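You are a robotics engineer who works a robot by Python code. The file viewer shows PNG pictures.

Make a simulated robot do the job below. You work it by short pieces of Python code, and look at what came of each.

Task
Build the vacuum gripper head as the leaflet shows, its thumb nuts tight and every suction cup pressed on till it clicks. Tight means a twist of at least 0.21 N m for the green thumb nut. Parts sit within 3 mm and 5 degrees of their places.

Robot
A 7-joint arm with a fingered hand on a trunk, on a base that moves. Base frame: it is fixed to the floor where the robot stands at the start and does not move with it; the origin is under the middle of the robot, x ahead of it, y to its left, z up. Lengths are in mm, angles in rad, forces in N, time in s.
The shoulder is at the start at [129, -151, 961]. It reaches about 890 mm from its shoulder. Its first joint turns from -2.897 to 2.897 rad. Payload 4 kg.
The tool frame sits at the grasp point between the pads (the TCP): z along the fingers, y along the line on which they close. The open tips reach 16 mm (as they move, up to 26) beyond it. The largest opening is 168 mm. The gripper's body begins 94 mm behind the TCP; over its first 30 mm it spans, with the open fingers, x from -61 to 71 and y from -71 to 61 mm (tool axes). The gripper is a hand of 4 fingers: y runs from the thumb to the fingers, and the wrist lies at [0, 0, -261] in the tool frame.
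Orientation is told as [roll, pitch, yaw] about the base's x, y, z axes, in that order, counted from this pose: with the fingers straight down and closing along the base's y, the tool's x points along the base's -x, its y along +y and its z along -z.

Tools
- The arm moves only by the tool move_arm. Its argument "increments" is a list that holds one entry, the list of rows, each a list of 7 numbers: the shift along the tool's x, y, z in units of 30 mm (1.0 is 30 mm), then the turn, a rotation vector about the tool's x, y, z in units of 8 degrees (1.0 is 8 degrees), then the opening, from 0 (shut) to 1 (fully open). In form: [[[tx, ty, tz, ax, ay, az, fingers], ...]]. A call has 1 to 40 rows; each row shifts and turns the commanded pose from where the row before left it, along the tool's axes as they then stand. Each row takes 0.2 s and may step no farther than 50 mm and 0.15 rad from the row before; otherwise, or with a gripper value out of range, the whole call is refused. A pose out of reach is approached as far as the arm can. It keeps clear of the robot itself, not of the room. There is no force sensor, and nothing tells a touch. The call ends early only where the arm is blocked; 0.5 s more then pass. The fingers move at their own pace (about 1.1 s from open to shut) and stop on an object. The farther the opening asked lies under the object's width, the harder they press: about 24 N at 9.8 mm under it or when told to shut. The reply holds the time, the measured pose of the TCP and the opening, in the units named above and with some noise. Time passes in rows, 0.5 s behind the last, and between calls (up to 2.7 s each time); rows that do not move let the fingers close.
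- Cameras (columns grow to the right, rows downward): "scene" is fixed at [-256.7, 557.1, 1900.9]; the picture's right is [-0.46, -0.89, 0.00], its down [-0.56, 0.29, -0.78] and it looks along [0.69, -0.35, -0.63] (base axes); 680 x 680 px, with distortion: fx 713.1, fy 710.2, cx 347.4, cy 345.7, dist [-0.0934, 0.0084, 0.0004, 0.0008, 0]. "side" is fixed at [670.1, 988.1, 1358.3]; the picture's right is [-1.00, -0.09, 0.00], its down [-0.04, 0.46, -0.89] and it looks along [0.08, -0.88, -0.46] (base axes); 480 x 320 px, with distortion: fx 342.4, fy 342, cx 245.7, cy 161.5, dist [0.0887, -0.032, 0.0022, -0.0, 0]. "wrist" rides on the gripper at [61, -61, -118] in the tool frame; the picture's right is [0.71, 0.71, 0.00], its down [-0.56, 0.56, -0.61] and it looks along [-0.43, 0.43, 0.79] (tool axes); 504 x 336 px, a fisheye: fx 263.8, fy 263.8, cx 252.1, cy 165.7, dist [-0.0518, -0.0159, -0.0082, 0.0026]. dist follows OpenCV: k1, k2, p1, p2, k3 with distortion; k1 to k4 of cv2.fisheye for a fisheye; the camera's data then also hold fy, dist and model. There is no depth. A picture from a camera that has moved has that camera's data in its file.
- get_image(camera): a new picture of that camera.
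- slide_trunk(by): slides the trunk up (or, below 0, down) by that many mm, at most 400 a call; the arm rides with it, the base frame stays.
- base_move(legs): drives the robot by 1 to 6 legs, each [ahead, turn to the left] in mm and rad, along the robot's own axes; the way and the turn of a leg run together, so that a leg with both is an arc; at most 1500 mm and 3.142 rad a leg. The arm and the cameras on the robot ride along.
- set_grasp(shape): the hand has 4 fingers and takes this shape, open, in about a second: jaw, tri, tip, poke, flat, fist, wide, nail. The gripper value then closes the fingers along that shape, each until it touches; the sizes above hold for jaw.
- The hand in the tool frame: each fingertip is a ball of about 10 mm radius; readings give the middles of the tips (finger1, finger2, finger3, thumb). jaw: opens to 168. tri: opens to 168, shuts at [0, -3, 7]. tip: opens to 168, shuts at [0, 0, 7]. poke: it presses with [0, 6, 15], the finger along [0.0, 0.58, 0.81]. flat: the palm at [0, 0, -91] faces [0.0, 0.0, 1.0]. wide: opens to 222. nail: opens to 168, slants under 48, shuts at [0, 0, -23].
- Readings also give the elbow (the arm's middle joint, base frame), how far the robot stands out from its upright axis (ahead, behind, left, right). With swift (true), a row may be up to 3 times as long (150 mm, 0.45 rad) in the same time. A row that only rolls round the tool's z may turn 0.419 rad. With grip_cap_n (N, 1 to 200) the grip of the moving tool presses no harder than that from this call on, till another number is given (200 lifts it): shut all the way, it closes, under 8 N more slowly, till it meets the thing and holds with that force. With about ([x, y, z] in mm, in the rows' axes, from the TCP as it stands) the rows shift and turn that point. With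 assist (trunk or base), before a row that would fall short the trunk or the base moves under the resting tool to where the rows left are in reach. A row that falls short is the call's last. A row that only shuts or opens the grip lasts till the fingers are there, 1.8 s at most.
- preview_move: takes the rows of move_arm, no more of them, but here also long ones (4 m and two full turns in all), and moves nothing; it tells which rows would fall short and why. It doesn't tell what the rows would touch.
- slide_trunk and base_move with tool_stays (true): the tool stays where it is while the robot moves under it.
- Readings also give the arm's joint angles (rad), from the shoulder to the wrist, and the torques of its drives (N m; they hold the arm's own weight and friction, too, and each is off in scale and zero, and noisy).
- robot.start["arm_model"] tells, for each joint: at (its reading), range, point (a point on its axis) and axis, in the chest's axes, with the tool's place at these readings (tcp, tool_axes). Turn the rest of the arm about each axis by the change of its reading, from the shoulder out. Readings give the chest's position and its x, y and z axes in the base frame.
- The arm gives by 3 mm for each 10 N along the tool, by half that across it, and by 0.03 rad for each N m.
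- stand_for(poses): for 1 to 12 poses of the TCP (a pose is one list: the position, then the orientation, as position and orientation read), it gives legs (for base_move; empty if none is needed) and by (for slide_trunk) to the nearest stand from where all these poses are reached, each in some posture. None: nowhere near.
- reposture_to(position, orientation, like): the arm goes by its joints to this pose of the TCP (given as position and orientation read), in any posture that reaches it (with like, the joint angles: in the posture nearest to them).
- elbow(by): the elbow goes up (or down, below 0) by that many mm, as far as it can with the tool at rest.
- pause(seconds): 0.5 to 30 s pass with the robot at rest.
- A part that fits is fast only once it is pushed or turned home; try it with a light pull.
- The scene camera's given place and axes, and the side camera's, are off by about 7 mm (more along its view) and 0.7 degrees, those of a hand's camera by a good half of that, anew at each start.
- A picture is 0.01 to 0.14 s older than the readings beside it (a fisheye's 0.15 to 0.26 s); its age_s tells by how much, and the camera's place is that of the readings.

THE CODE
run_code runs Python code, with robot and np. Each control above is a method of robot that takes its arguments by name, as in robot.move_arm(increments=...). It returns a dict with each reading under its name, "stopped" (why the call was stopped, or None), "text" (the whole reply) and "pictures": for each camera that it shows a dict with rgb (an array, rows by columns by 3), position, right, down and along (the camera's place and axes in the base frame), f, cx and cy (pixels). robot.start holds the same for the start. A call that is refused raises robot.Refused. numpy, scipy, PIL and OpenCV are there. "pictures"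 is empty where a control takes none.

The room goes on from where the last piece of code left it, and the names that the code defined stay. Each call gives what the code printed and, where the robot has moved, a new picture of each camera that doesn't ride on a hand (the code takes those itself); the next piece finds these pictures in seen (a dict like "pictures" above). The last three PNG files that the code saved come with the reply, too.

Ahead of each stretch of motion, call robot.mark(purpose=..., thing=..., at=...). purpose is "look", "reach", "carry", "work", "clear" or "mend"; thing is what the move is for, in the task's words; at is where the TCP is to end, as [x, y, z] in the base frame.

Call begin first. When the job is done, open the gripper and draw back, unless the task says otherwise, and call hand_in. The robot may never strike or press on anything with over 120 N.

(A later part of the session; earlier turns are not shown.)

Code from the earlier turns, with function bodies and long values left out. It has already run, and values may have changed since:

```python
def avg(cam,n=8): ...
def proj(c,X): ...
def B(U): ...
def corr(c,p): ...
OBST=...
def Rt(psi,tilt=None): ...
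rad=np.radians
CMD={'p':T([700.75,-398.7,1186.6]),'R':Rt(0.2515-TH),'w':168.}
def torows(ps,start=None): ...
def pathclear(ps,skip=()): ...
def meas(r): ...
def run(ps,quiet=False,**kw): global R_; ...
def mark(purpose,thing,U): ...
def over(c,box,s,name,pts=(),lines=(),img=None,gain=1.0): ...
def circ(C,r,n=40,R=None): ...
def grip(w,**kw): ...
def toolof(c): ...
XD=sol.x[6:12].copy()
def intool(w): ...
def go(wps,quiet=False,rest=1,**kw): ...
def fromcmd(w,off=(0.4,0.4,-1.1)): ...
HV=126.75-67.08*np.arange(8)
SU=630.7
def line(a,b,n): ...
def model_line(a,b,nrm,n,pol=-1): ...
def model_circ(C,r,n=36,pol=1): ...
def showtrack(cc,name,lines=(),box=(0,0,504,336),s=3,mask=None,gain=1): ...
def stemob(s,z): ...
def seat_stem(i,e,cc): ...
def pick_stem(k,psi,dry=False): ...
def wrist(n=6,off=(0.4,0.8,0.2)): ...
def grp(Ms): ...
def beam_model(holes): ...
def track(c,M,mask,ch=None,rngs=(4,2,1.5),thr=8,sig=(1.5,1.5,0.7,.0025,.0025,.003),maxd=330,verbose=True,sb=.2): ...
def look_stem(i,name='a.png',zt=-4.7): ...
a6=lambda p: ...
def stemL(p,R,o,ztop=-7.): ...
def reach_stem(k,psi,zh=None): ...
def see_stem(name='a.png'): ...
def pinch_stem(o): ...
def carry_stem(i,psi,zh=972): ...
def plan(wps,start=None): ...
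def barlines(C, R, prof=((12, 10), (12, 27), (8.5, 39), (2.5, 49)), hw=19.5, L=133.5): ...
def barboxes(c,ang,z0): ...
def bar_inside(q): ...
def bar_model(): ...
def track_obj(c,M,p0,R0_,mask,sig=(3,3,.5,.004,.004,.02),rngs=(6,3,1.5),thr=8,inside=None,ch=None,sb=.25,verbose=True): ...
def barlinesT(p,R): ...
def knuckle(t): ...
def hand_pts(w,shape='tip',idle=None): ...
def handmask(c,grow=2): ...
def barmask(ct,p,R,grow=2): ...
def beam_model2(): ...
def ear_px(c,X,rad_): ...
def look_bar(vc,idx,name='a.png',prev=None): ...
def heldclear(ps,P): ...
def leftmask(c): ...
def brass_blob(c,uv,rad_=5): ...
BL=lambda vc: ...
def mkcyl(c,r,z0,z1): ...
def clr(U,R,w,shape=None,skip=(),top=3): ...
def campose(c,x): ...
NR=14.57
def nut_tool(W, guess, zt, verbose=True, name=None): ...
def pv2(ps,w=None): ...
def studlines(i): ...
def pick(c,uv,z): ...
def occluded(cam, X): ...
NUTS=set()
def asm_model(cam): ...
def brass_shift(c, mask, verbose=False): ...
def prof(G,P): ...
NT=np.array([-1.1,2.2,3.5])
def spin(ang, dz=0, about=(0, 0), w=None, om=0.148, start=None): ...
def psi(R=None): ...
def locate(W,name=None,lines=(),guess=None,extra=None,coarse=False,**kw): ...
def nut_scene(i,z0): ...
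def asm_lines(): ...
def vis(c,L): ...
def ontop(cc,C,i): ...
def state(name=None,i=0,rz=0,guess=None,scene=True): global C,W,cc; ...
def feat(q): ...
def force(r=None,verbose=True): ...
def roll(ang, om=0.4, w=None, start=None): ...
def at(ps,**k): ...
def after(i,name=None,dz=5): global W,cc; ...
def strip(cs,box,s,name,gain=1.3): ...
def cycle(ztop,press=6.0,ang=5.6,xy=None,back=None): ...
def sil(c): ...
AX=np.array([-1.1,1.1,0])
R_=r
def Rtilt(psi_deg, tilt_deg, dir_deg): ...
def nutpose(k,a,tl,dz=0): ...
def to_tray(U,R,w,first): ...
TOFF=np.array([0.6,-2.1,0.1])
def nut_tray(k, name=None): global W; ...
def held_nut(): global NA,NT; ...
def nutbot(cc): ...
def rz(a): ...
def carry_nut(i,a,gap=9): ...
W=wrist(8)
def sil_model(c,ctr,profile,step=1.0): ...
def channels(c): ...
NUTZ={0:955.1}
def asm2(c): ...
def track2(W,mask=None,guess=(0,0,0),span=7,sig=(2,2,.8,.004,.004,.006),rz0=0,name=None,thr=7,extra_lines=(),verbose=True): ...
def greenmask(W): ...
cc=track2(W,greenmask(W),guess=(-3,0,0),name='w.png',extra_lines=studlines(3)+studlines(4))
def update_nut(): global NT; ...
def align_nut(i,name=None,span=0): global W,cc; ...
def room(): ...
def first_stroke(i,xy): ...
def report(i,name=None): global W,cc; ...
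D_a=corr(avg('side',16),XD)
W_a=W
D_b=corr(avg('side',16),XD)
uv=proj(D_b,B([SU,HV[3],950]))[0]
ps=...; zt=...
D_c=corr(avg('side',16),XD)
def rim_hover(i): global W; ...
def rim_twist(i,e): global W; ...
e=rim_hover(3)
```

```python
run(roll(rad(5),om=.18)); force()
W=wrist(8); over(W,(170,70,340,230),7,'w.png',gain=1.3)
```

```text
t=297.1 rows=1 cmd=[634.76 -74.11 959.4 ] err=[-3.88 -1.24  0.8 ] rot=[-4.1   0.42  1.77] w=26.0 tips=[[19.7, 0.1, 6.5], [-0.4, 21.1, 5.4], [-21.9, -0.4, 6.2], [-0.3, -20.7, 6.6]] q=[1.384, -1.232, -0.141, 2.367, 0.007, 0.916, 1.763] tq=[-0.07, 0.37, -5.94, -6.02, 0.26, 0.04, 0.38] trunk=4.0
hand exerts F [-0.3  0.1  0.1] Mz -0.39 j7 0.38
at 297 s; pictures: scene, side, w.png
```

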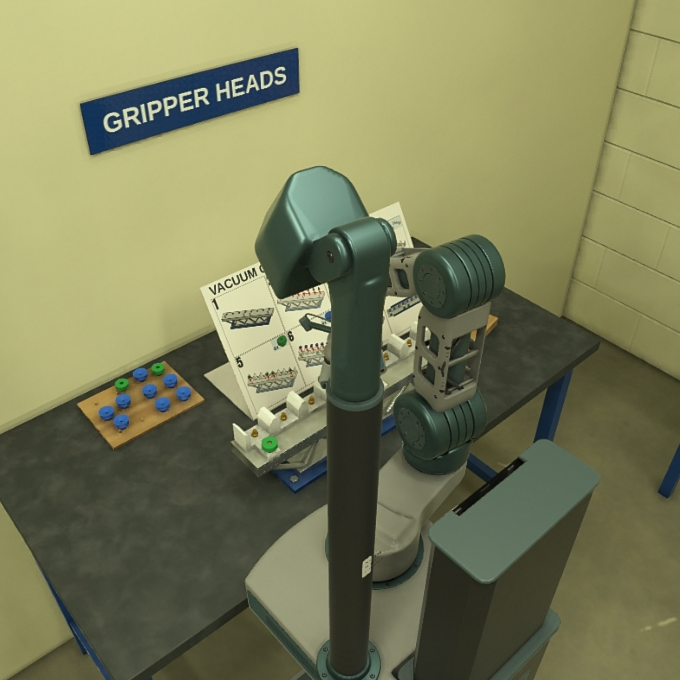

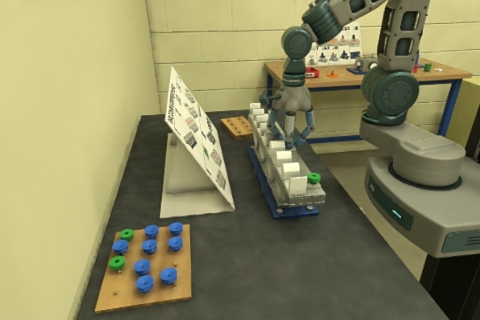

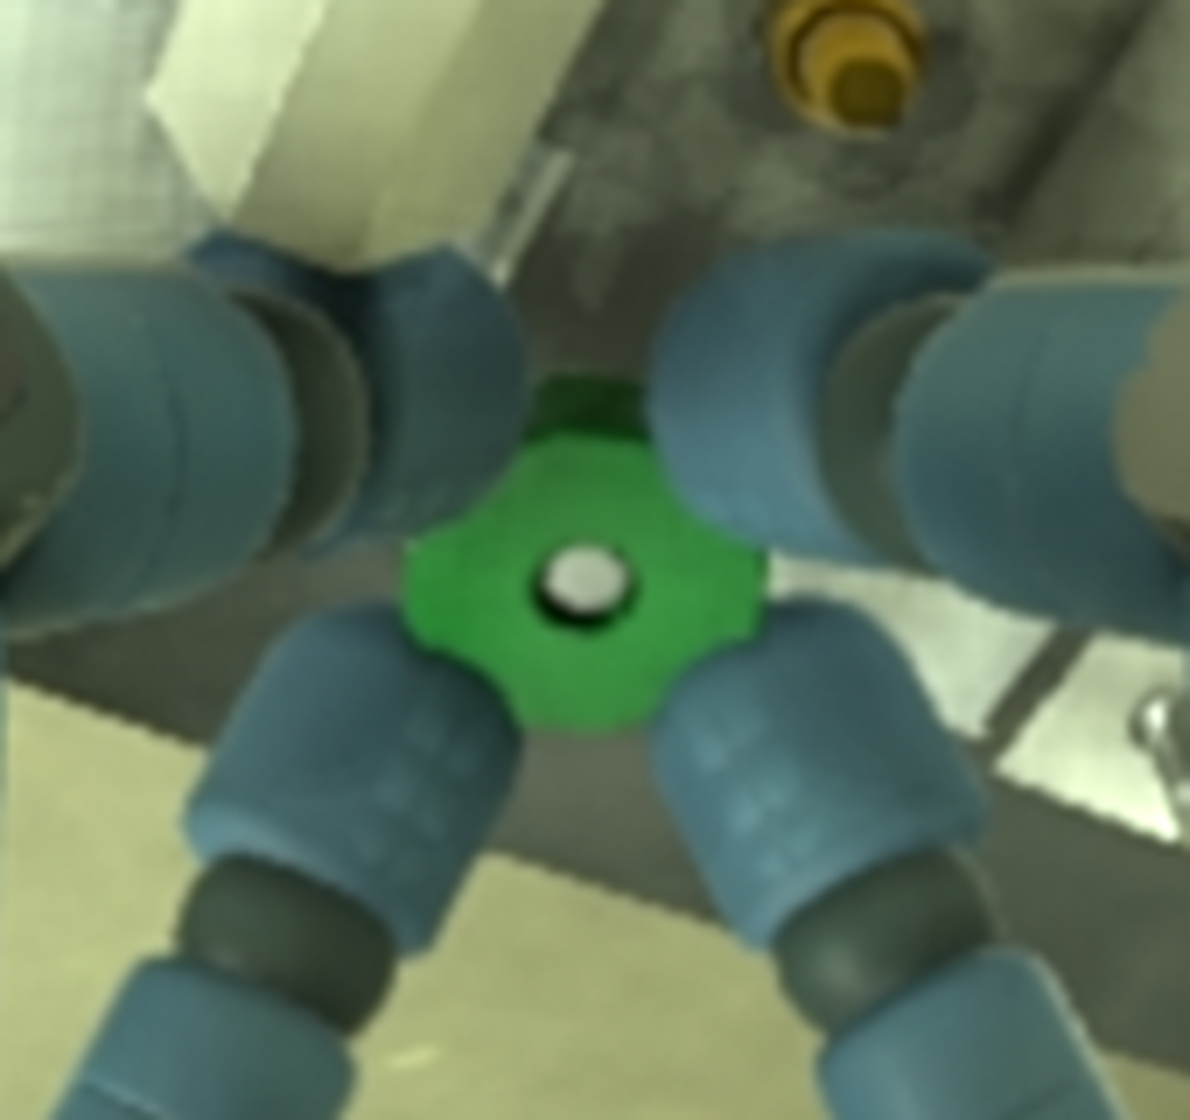

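```python
NUTS.add(3); NUTZ[3]=955.1; OBST['nut3']=mkcyl((SU,HV[3]),NR,936,955.1)
def leave_nut(i):
    mark('clear','green thumb nut',[SU,HV[i],1000]); ps=at([],w=30.5); at(ps,z=961); run(ps,quiet=True)
def fetch_path(U,R,w):
    p0=CMD['p'].copy(); a0=psi(); d=(psi(R)-a0)%360
    wps=[dict(p=p0+[0,0,50],b=20,v=25),dict(p=[680,110,1055],R=Rt(rad(a0+d*.4)),b=80,om=.148,w=w),dict(p=[860,200,1020],R=Rt(rad(a0+d*.75)),b=60,om=.148),dict(p=[U[0]-35,U[1],U[2]+55],R=R,b=40,om=.148),dict(p=U,R=R,om=.148)]
    ps=plan(wps); at(ps); at(ps); return ps
def get_nut(k,a,i_from):
    leave_nut(i_from)
    U,R=nutpose(k,a,8); mark('reach','green thumb nut',U)
    ps=fetch_path(U+[0,0,28]-TOFF,R,36); pc=pathclear(ps[2:]); pvt=robot.preview_move(increments=[torows(ps)])['text'][:60]; print(len(ps),pc,pvt)
    assert pc[0]>7 and pvt.startswith('every')
    run(ps); force(); return nut_tray(k,'w.png')
def take_nut(k,e):
    p=CMD['p']+e-[0,0,3.6]
    ps=plan([dict(p=[p[0],p[1],p[2]+18],b=6,v=12),dict(p=p,v=10)]); at(ps)
    run(ps,quiet=True); force(); e=nut_tray(k,'w0.png')
    if np.hypot(*e[:2])<2.2:
        grip(0,grip_cap_n=12); e=nut_tray(k,'w1.png'); held_nut(); del OBST[k]
TOFF=TOFF+[-.6,.2,0]
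e=get_nut('g2',-48,3)
```

```text
25 (12.8, 'c2', 20) every row is in reach
fingertips at the last pose, as now be
t=303.5 rows=25 cmd=[1070.49  213.69  874.92] err=[-2.06 -2.8  -0.02] rot=[ 0.06 -1.19 -5.99] w=34.7 tips=[[27.1, 0.3, 6.8], [-0.1, 26.0, 6.8], [-26.7, 0.2, 7.6], [-0.6, -26.3, 7.2]] q=[0.297, -0.557, 1.11, 0.757, 0.093, 1.136, -0.55] tq=[-0.05, -0.4, -19.18, -6.78, 0.11, -0.23, 0.03] trunk=4.0
hand exerts F [ 0.7 -0.1 -0.3] Mz -0.049 j7 0.03
hole r 4.11 72 rim (array([-0.15,  0.02,  0.  ]), np.float64(14.48), 20) nut - grip centre [  0.73  -0.01 -24.18]
at 304 s; pictures: scene, side, w.png
```

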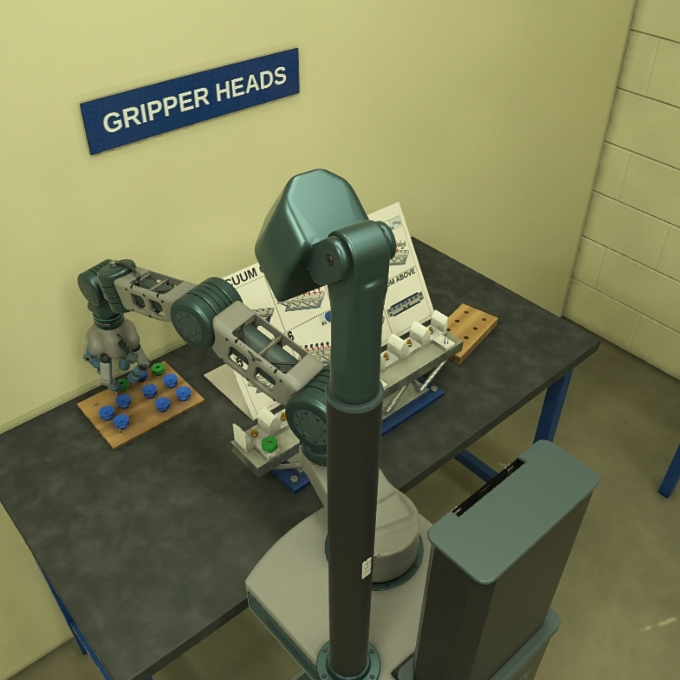

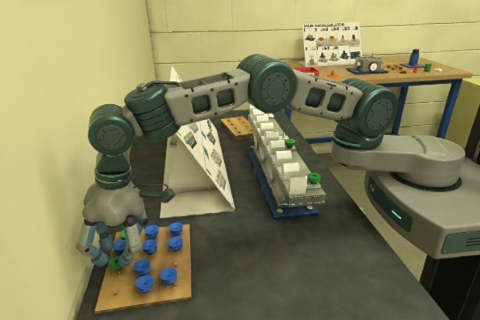

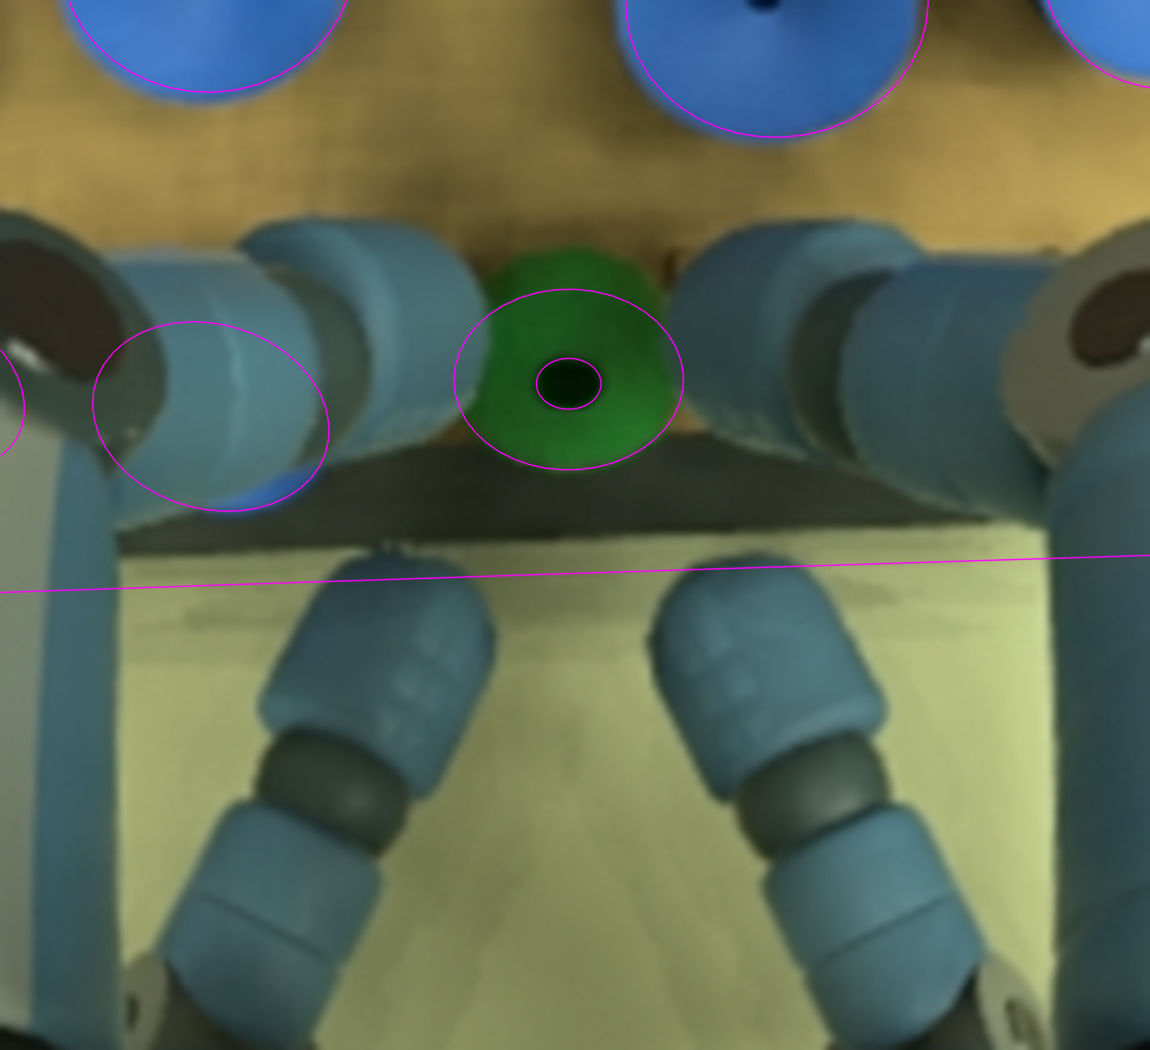

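```python
take_nut('g2',e)
SOFF=np.array([-3.5,-0.7,0.1])
ps=carry_nut(4,0,gap=5)
print(len(ps),pathclear([dict(q,w=24) for q in ps[3:]]),robot.preview_move(increments=[torows(ps)])['text'][:200])
print(min((min(f(np.array([q['p']+q['R']@(NT+NA*12)]))[0]-15 for k,f in OBST.items() if k in('barL','barR','leaf','nut0','nut3','c1','c2','c3','c5','c6','c7')),i) for i,q in enumerate(ps) if i>2))
```

```text
hand exerts F [ 1.7  0.4 -2.8] Mz -0.01 j7 -0.01
hole r 3.88 72 rim (array([-0.67, -0.02,  0.  ]), np.float64(13.92), 18) nut - grip centre [-4.55 -0.03  3.6 ]
22 (12.8, 'barR', 18) every row is in reach
fingertips at the last pose, as now bent (base frame): [[618.0, 12.0, 970.0], [638.0, 45.0, 975.0], [671.0, 25.0, 975.0], [651.0, -7.0, 969.0]]
(np.float64(11.996074101530667), 19)
at 304 s; pictures: scene, side, w0.png
```

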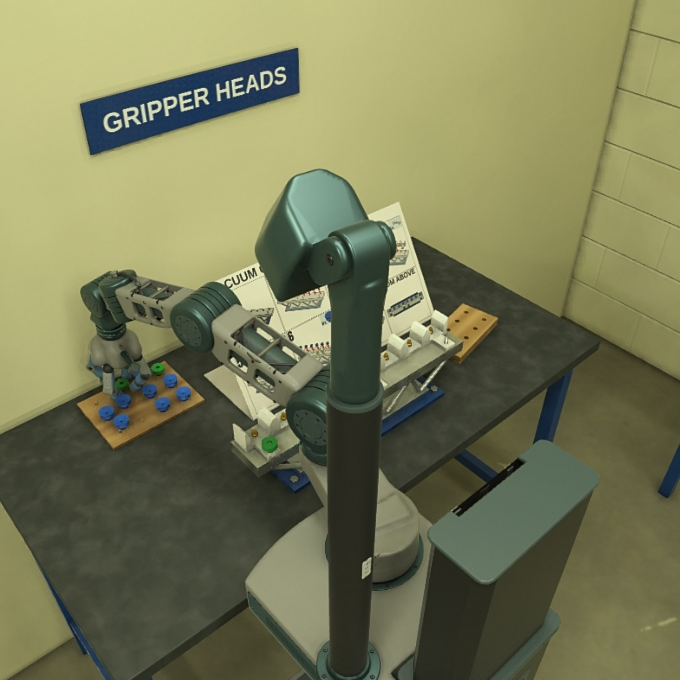

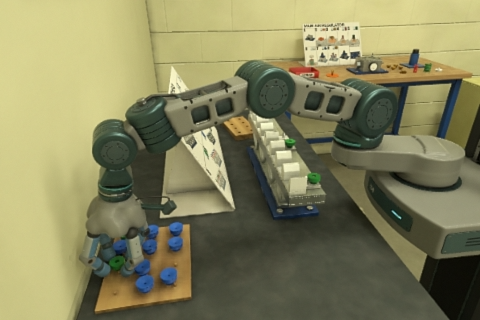

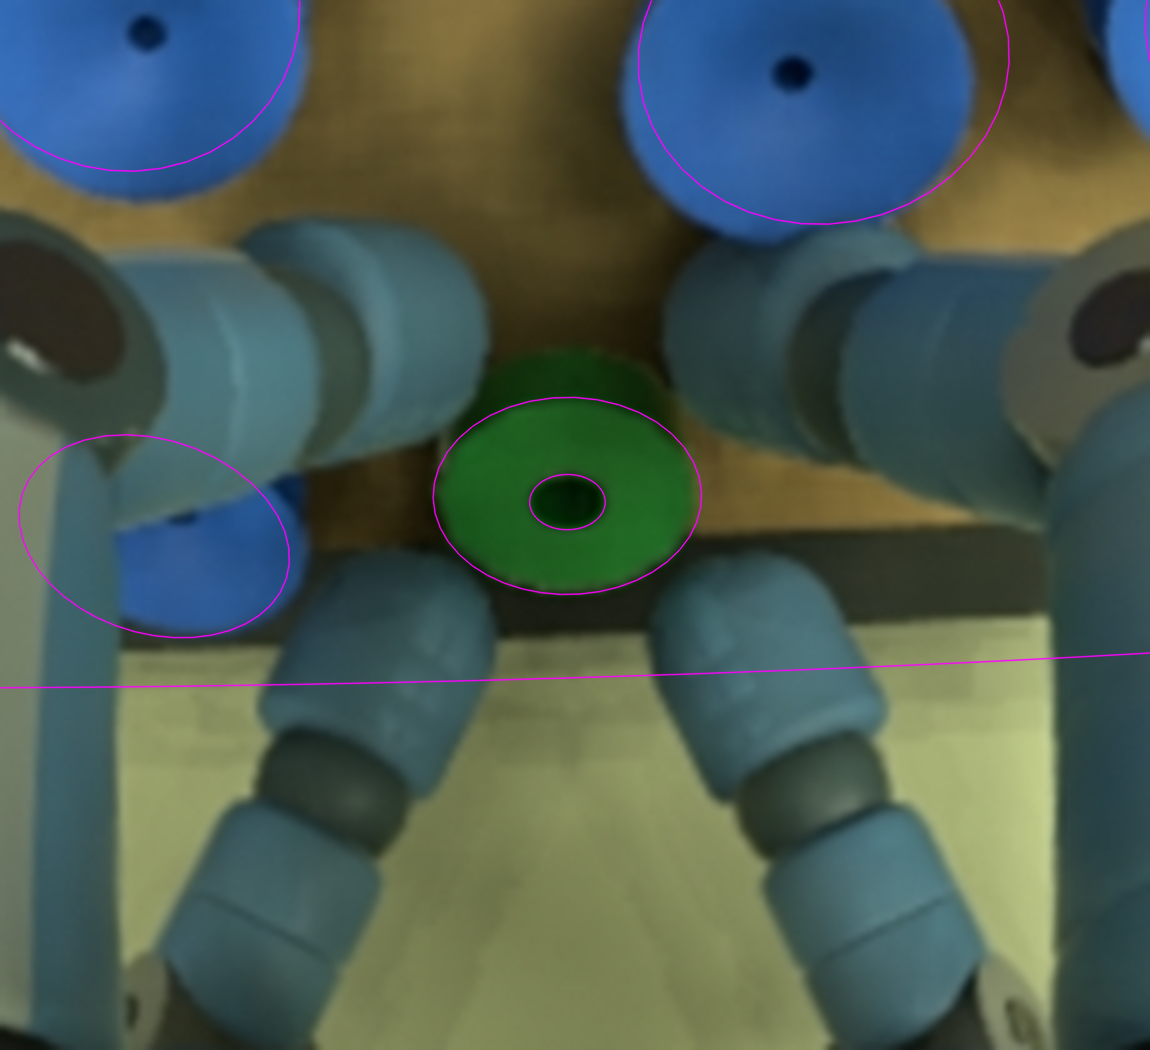

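```python
print(R_['clock'],meas(R_)[0]-CMD['p'],R_['fingertips'],R_['joint torques'],W['raw'].get('age_s'))
e=nut_tray('g2','w0.png'); print(W['raw'].get('age_s'))
```

```text
304.4 [-1.49 -3.34  1.76] [[27.1, 0.3, 6.8], [-0.1, 26.0, 6.8], [-26.7, 0.2, 7.6], [-0.6, -26.3, 7.2]] [-1.0, 0.31, -17.77, -6.97, 0.0, -0.36, -0.01] 0.194
hole r 3.88 72 rim (array([-0.69, -0.01,  0.  ]), np.float64(13.92), 18) nut - grip centre [-4.54 -0.03  3.6 ]
0.194
at 304 s; pictures: w0.png
```

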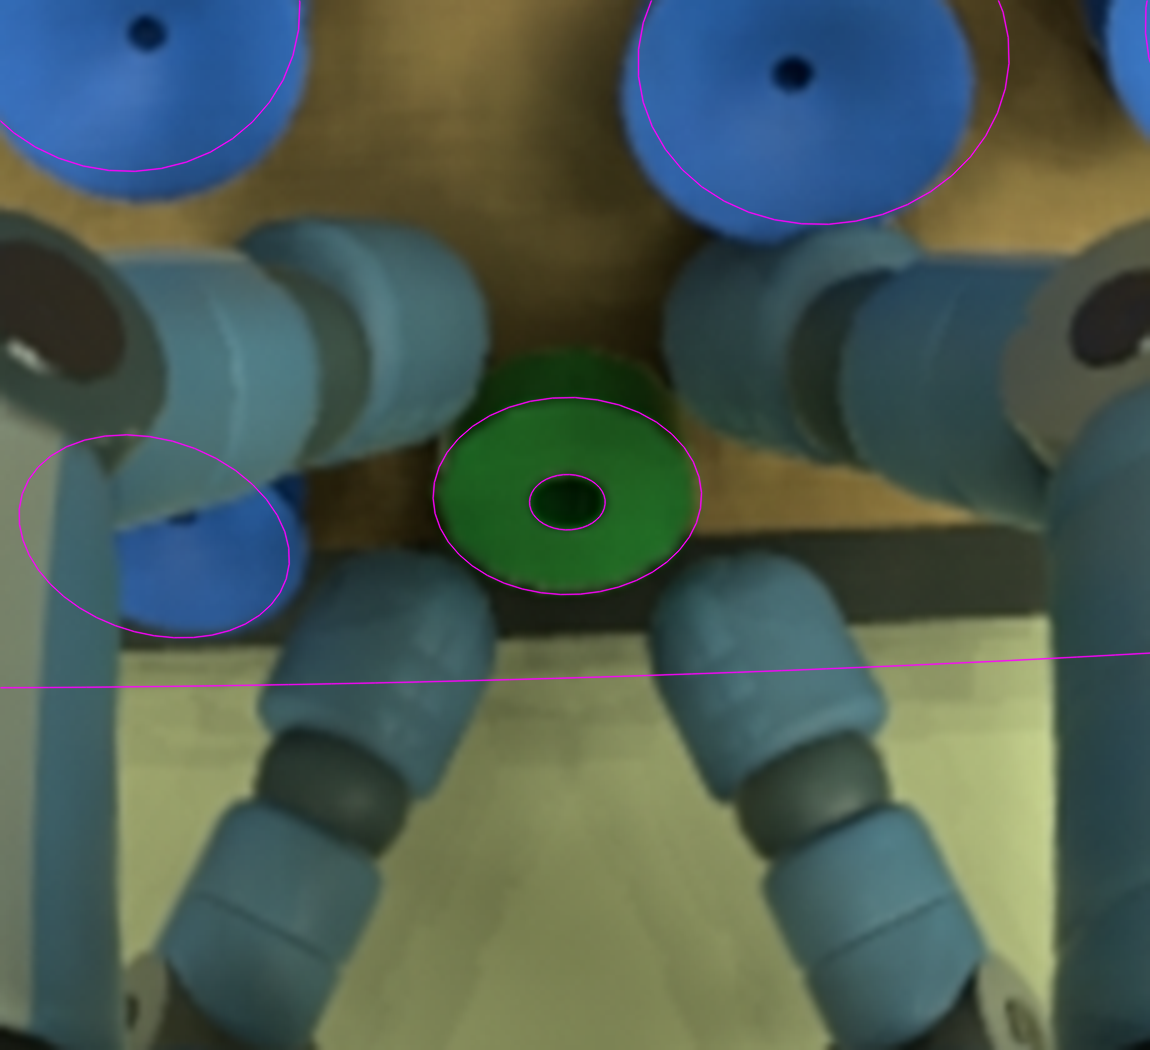

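```python
grip(0,grip_cap_n=12); force(); e=nut_tray('g2','w1.png'); held_nut(); del OBST['g2']
```

```text
t=305.2 rows=1 cmd=[1071.23  213.68  847.14] err=[-1.46 -2.83  1.86] rot=[-3.5  -1.69 -7.18] w=22.0 tips=[[21.8, 0.3, 7.4], [-0.3, 23.1, 6.9], [-23.3, -0.6, 6.9], [0.1, -21.7, 7.5]] q=[0.295, -0.555, 1.155, 0.77, 0.084, 1.08, -0.539] tq=[0.15, -0.13, -18.28, -6.21, -0.01, -0.33, 0.05] trunk=4.0
hand exerts F [ 1.3  0.1 -2.4] Mz -0.058 j7 0.05
hole r 4.13 72 rim None nut - grip centre [-0.3   0.73  3.6 ]
NT [-0.71  1.74  2.69] NA [ 0.1  -0.1   0.99]
at 305 s; pictures: scene, side, w1.png
```

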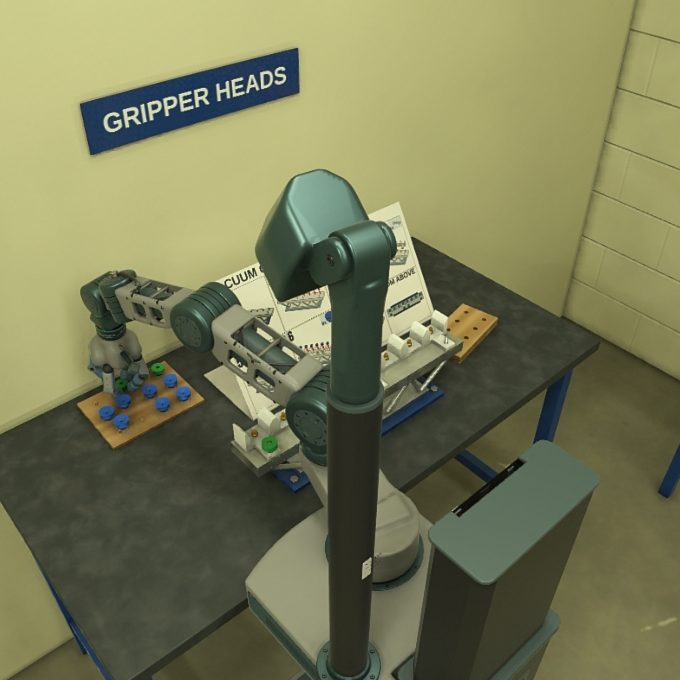

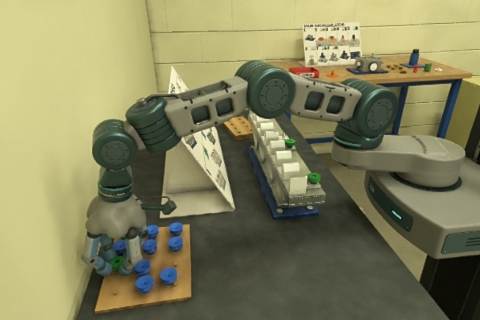

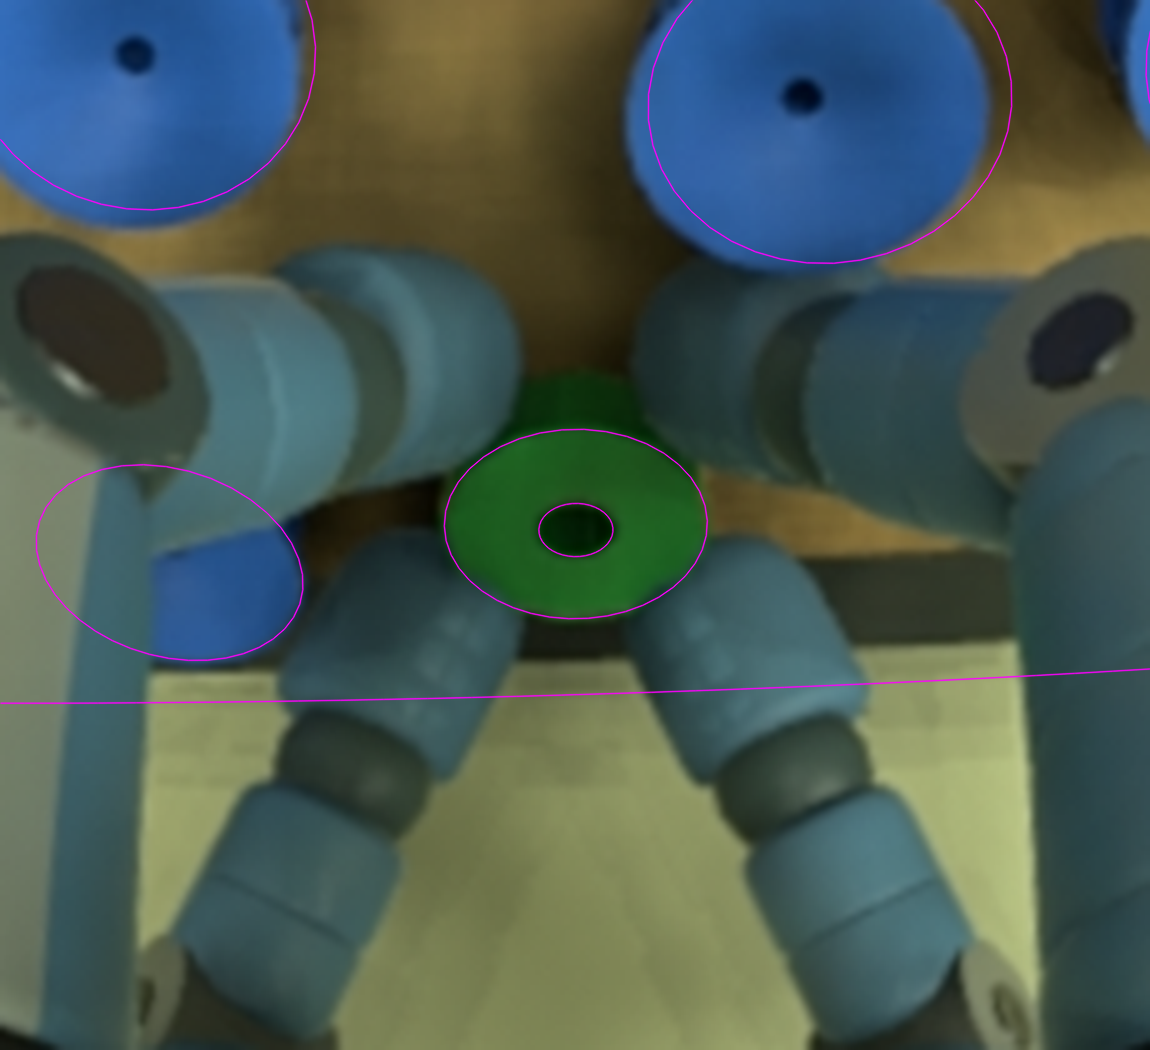

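```python
ps=carry_nut(4,0,gap=5)
pc=pathclear([dict(q,w=24) for q in ps[3:]]); pvt=robot.preview_move(increments=[torows(ps)])['text'][:60]; print(len(ps),pc,pvt); assert pc[0]>7 and pvt.startswith('every')
mark('carry','green thumb nut',[SU,HV[4],964])
run(ps); force()
e=align_nut(4,'w.png',span=5)
Xn=cc['U']+cc['RT']@NT; ax=cc['RT']@NA
over(cc,(215,90,295,185),12,'w0.png',lines=[circ(B(Xn),NR),circ(B(Xn),4.1),(circ(B(Xn+ax*9.6),NR),(255,255,0))]+studlines(4),gain=1.3)
```

```text
22 (11.8, 'barR', 16) every row is in reach
fingertips at the last pose, as now be
t=309.9 rows=22 cmd=[ 633.49 -142.91  977.92] err=[-5.44  0.83  2.68] rot=[-2.03  2.28 -4.16] w=24.6 tips=[[19.8, 0.4, 6.1], [-0.1, 21.4, 6.1], [-21.3, -0.1, 6.0], [-0.6, -20.8, 6.8]] q=[1.691, -1.178, 0.019, 2.131, -0.232, 0.946, -1.88] tq=[-0.01, 0.17, -7.93, -6.11, -0.16, -0.18, -0.02] trunk=4.0
hand exerts F [ 0.5  0.1 -1.4] Mz 0.011 j7 -0.02
track2 n {0: 56, 4: 65, 5: 1} med 0.12 vis-cmd [-3.68 -0.73  0.39] rot [-2.49 -0.13 -2.82] sd [0.39 0.32 0.49] bias [-0.08 -0.   -0.   -0.   -0.11 -0.01]
NT [-1.41  2.42  2.83] nut bottom - stud [0.64 0.6  5.28]
at 310 s; pictures: scene, side, w.png, w0.png
```

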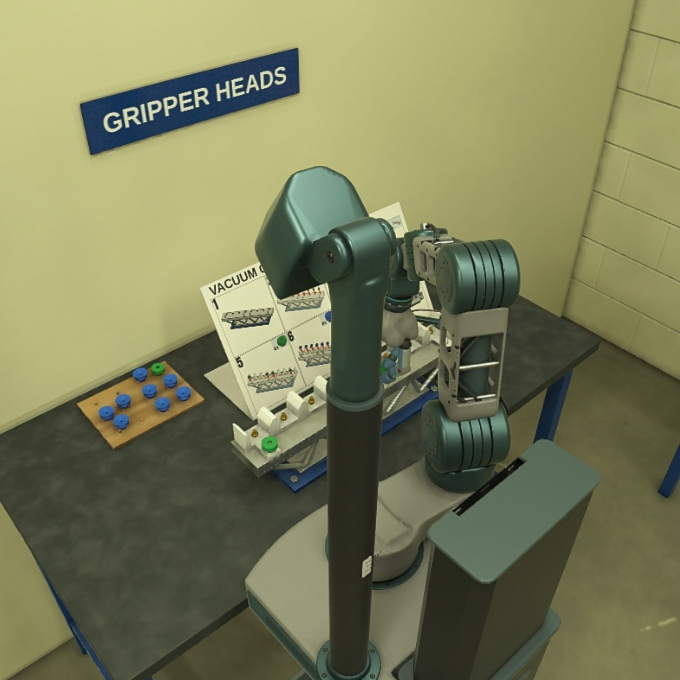

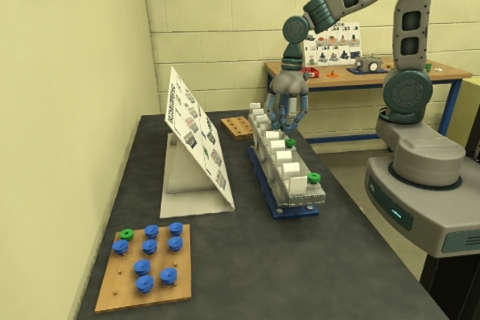

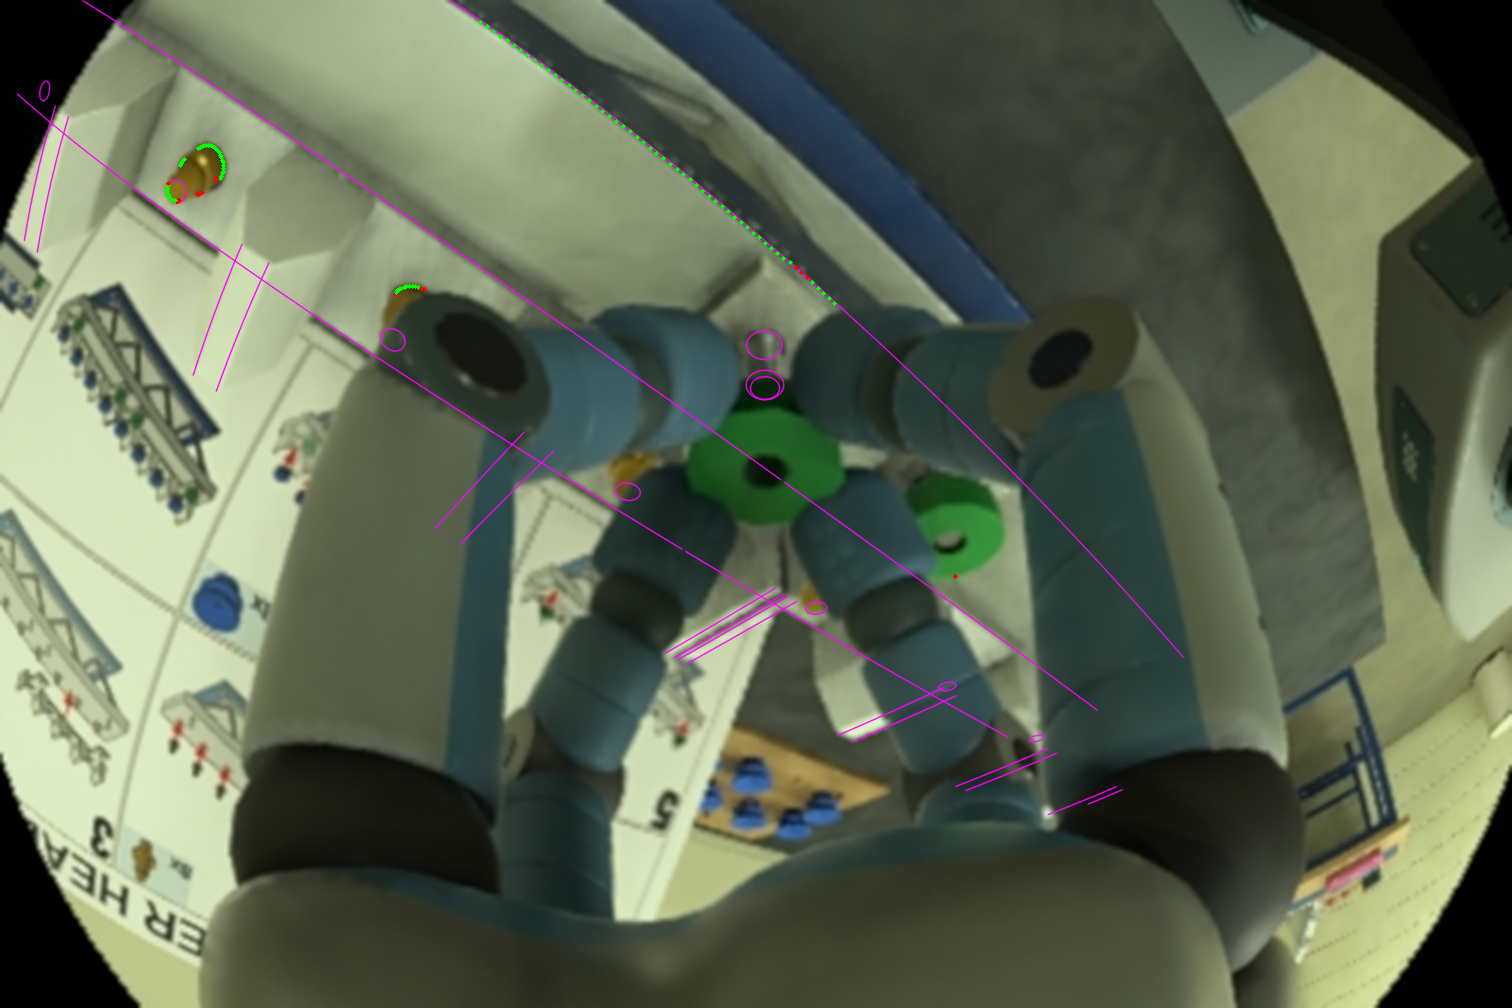

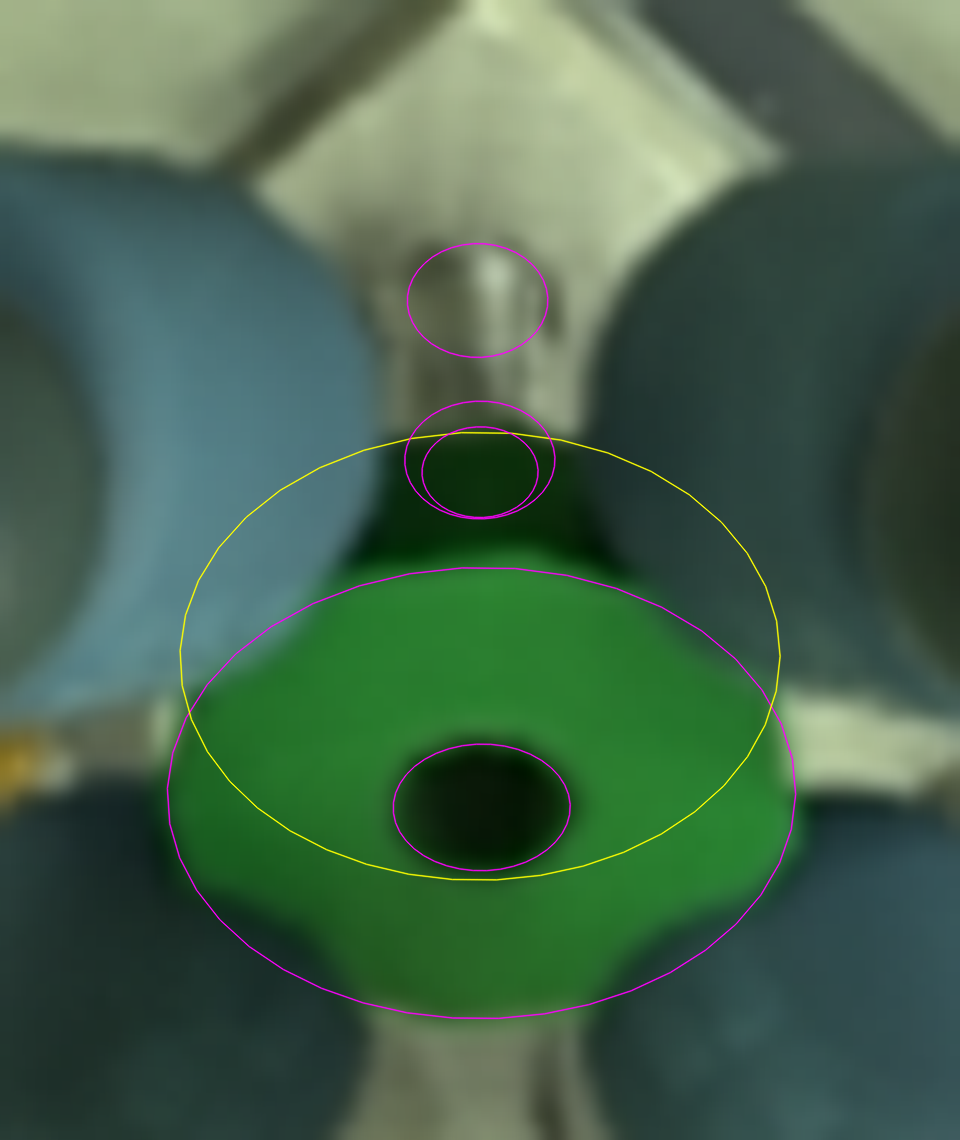

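```python
def slide_on(i,e):
    p=CMD['p']-e*[1,1,0]; z=p[2]-e[2]
    ps=[dict(CMD,p=np.r_[p[:2],z+2])]; at(ps,z=z-1); at(ps,z=z-4); at(ps,z=z-7.5); at(ps,z=z-10.8); at(ps); at(ps); run(ps,quiet=True); F,M=force()
    e=align_nut(i,'w1.png'); return e,F
e,F=slide_on(4,e+[.3,.3,0])
if e[2]<-8.5 and F[2]>-6:
    XY=np.array([SU+.1,HV[4]])-(cc['U']+cc['RT']@AX-CMD['p'])[:2]-[.4,0]; print(XY)
    mark('work','green thumb nut',[SU,HV[4],973])
    ps=first_stroke(4,XY); pvt=robot.preview_move(increments=[torows(ps)])['text'][:100]; print(len(ps),pvt); assert pvt.startswith('every')
    run(ps,quiet=True,grip_cap_n=30); report(4,'w.png')
```

```text
hand exerts F [-0.9 -1.1  1.4] Mz -0.011 j7 0.0
track2 n {0: 52, 4: 80, 5: 1} med 0.1 vis-cmd [-3.08 -0.65  0.07] rot [ 0.37 -0.26 -0.91] sd [0.2  0.29 0.25] bias [-0.1   0.   -0.   -0.   -0.17 -0.03]
NT [-1.5   2.79  2.88] nut bottom - stud [  0.4    0.22 -11.11]
[ 632.38 -142.01]
21 every row is in reach
fingertips at the last pose, as now bent (base frame): [[647.0, 0.0, 967.0], [
t=316.8 psi=86 F=[  0.1  -2.2 -10.3] j7tq=-0.04 j1=1.223 j4=2.354 j7=2.735 axis-stud=[ -0.9   0.6 976.3] sd=[0.2 0.2 0.4] tips r=10.8 z=4.8 zread=977.4
at 317 s; pictures: scene, side, w1.png, w.png
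```

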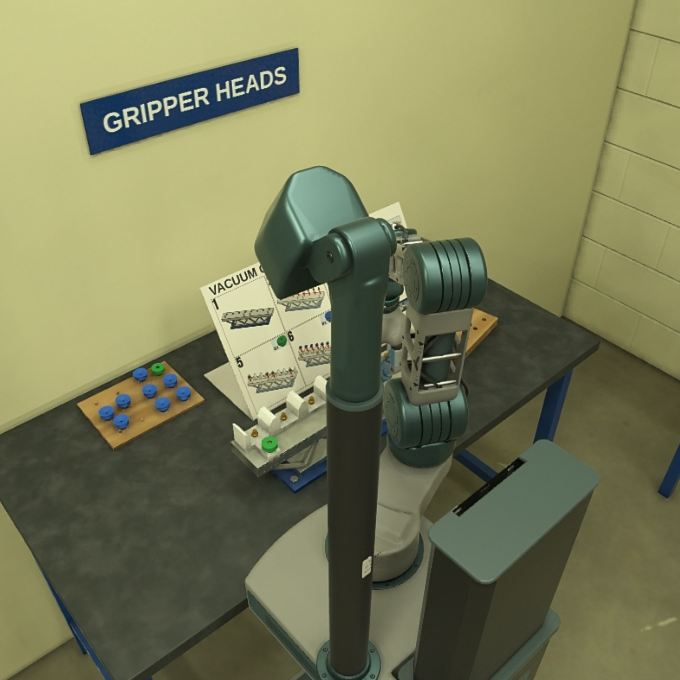

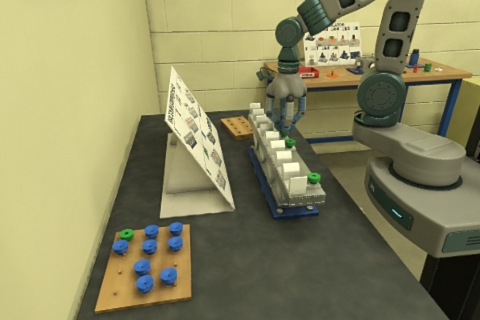

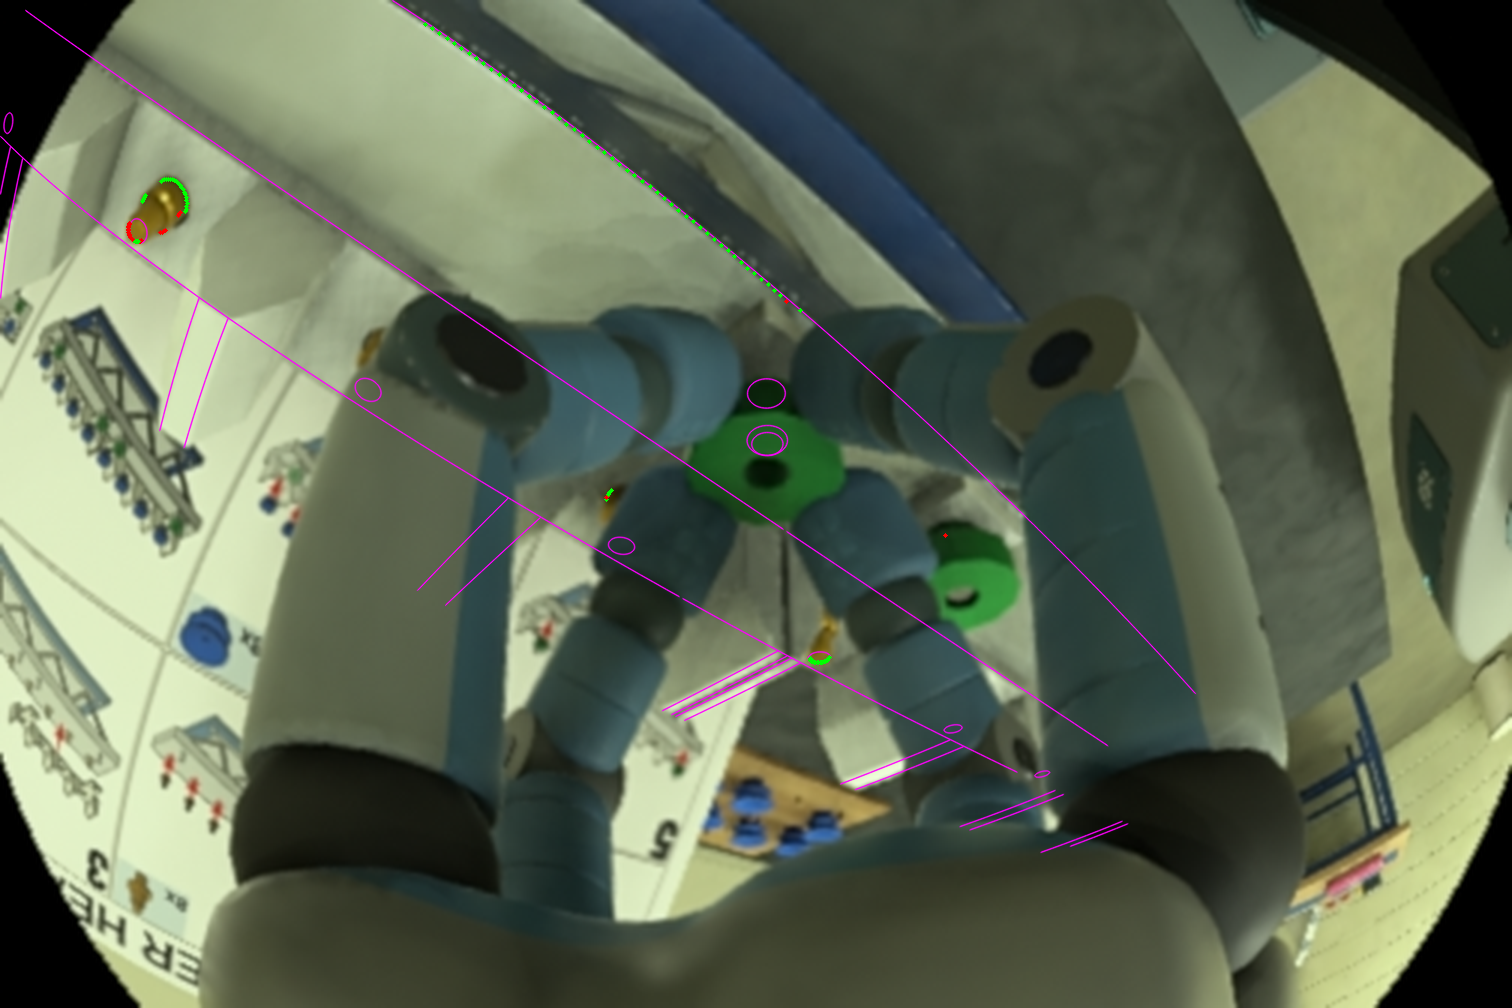

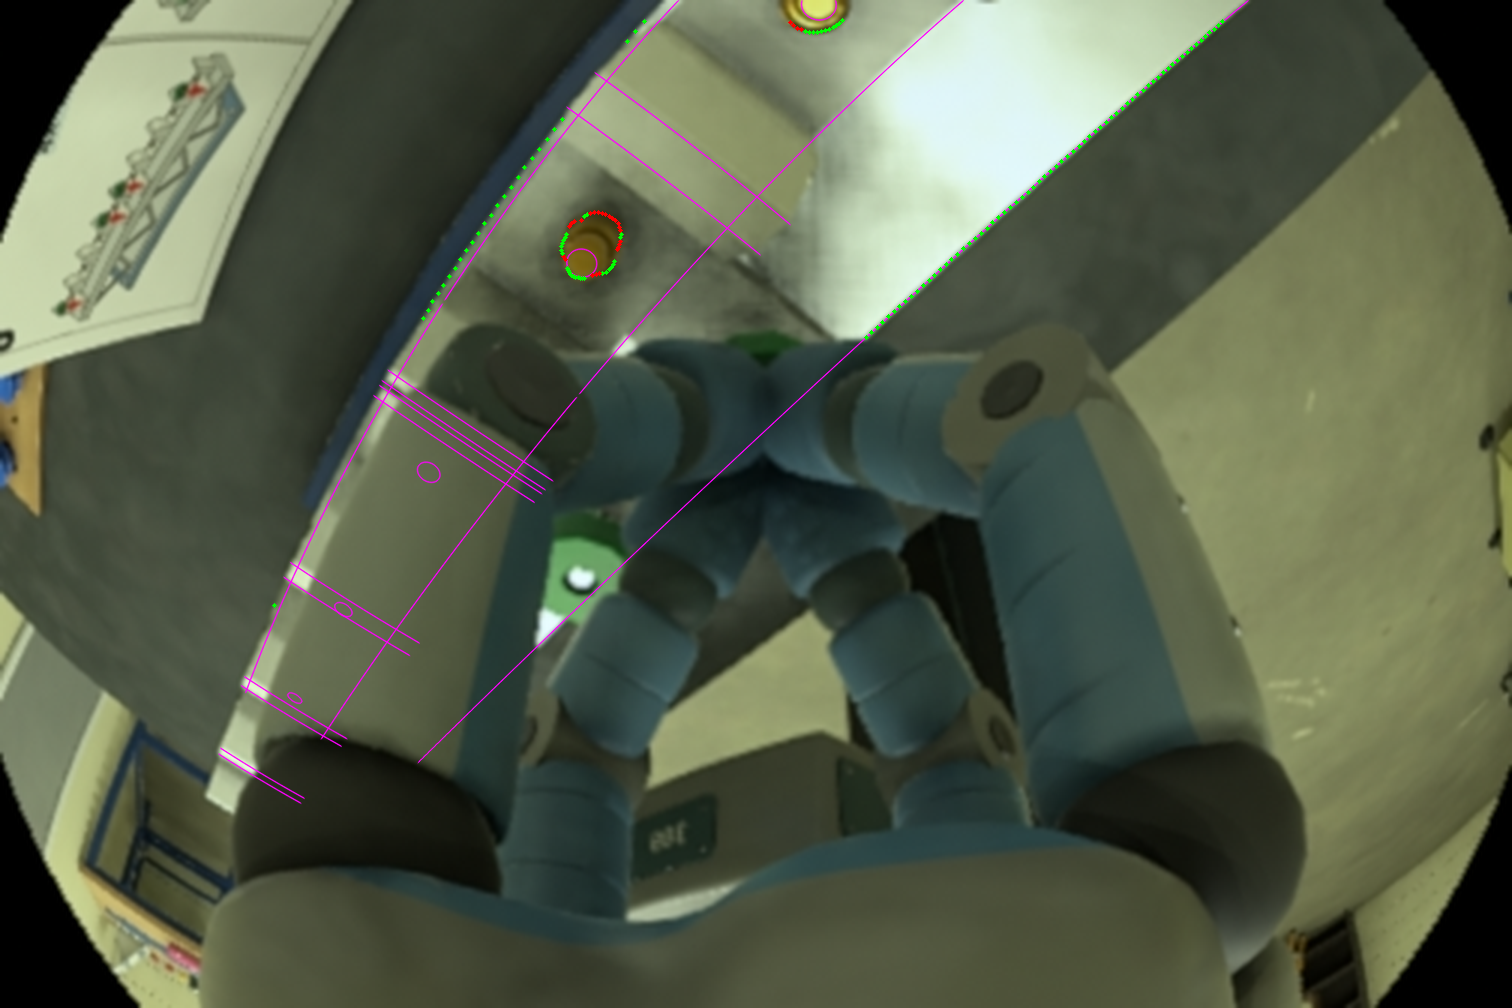

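```python
def run_down(i,zt=959.6,n=4,xy=None,first_back=None):
    for k in range(n):
        ps=cycle(zt,press=6.0,ang=5.7,back=first_back if k==0 else None,xy=xy)[:-1]
        pvt=robot.preview_move(increments=[torows(ps)])['text'][:160]; assert pvt.startswith('every'),pvt
        run(ps,quiet=True); report(i); zt-=1.15
        if R_['joint torques'][6]>0.11: break
run_down(4,xy=(633.2,-142.2),first_back=5.62)
```

```text
t=324.1 psi=81 F=[ -1.2  -2.2 -13.6] j7tq=0.06 j1=1.222 j4=2.349 j7=2.808 axis-stud=[  0.5  -0.1 976.7] sd=[0.2 0.2 0.4] tips r=13.1 z=6.2 zread=976.3
t=331.5 psi=81 F=[ -2.3  -1.5 -13.4] j7tq=-0.01 j1=1.236 j4=2.346 j7=2.815 axis-stud=[  1.2  -0.2 975.5] sd=[0.2 0.2 0.4] tips r=13.1 z=6.2 zread=975.4
t=339.1 psi=81 F=[  1.8  -2.  -14.4] j7tq=0.03 j1=1.246 j4=2.34 j7=2.824 axis-stud=[ -0.5   0.7 974.5] sd=[0.2 0.3 0.5] tips r=12.9 z=6.0 zread=974.9
t=346.6 psi=81 F=[ -1.3   0.8 -13.6] j7tq=0.1 j1=1.26 j4=2.339 j7=2.831 axis-stud=[  0.5  -0.2 973.5] sd=[0.2 0.2 0.4] tips r=12.3 z=6.5 zread=973.3
at 347 s; pictures: scene, side
```

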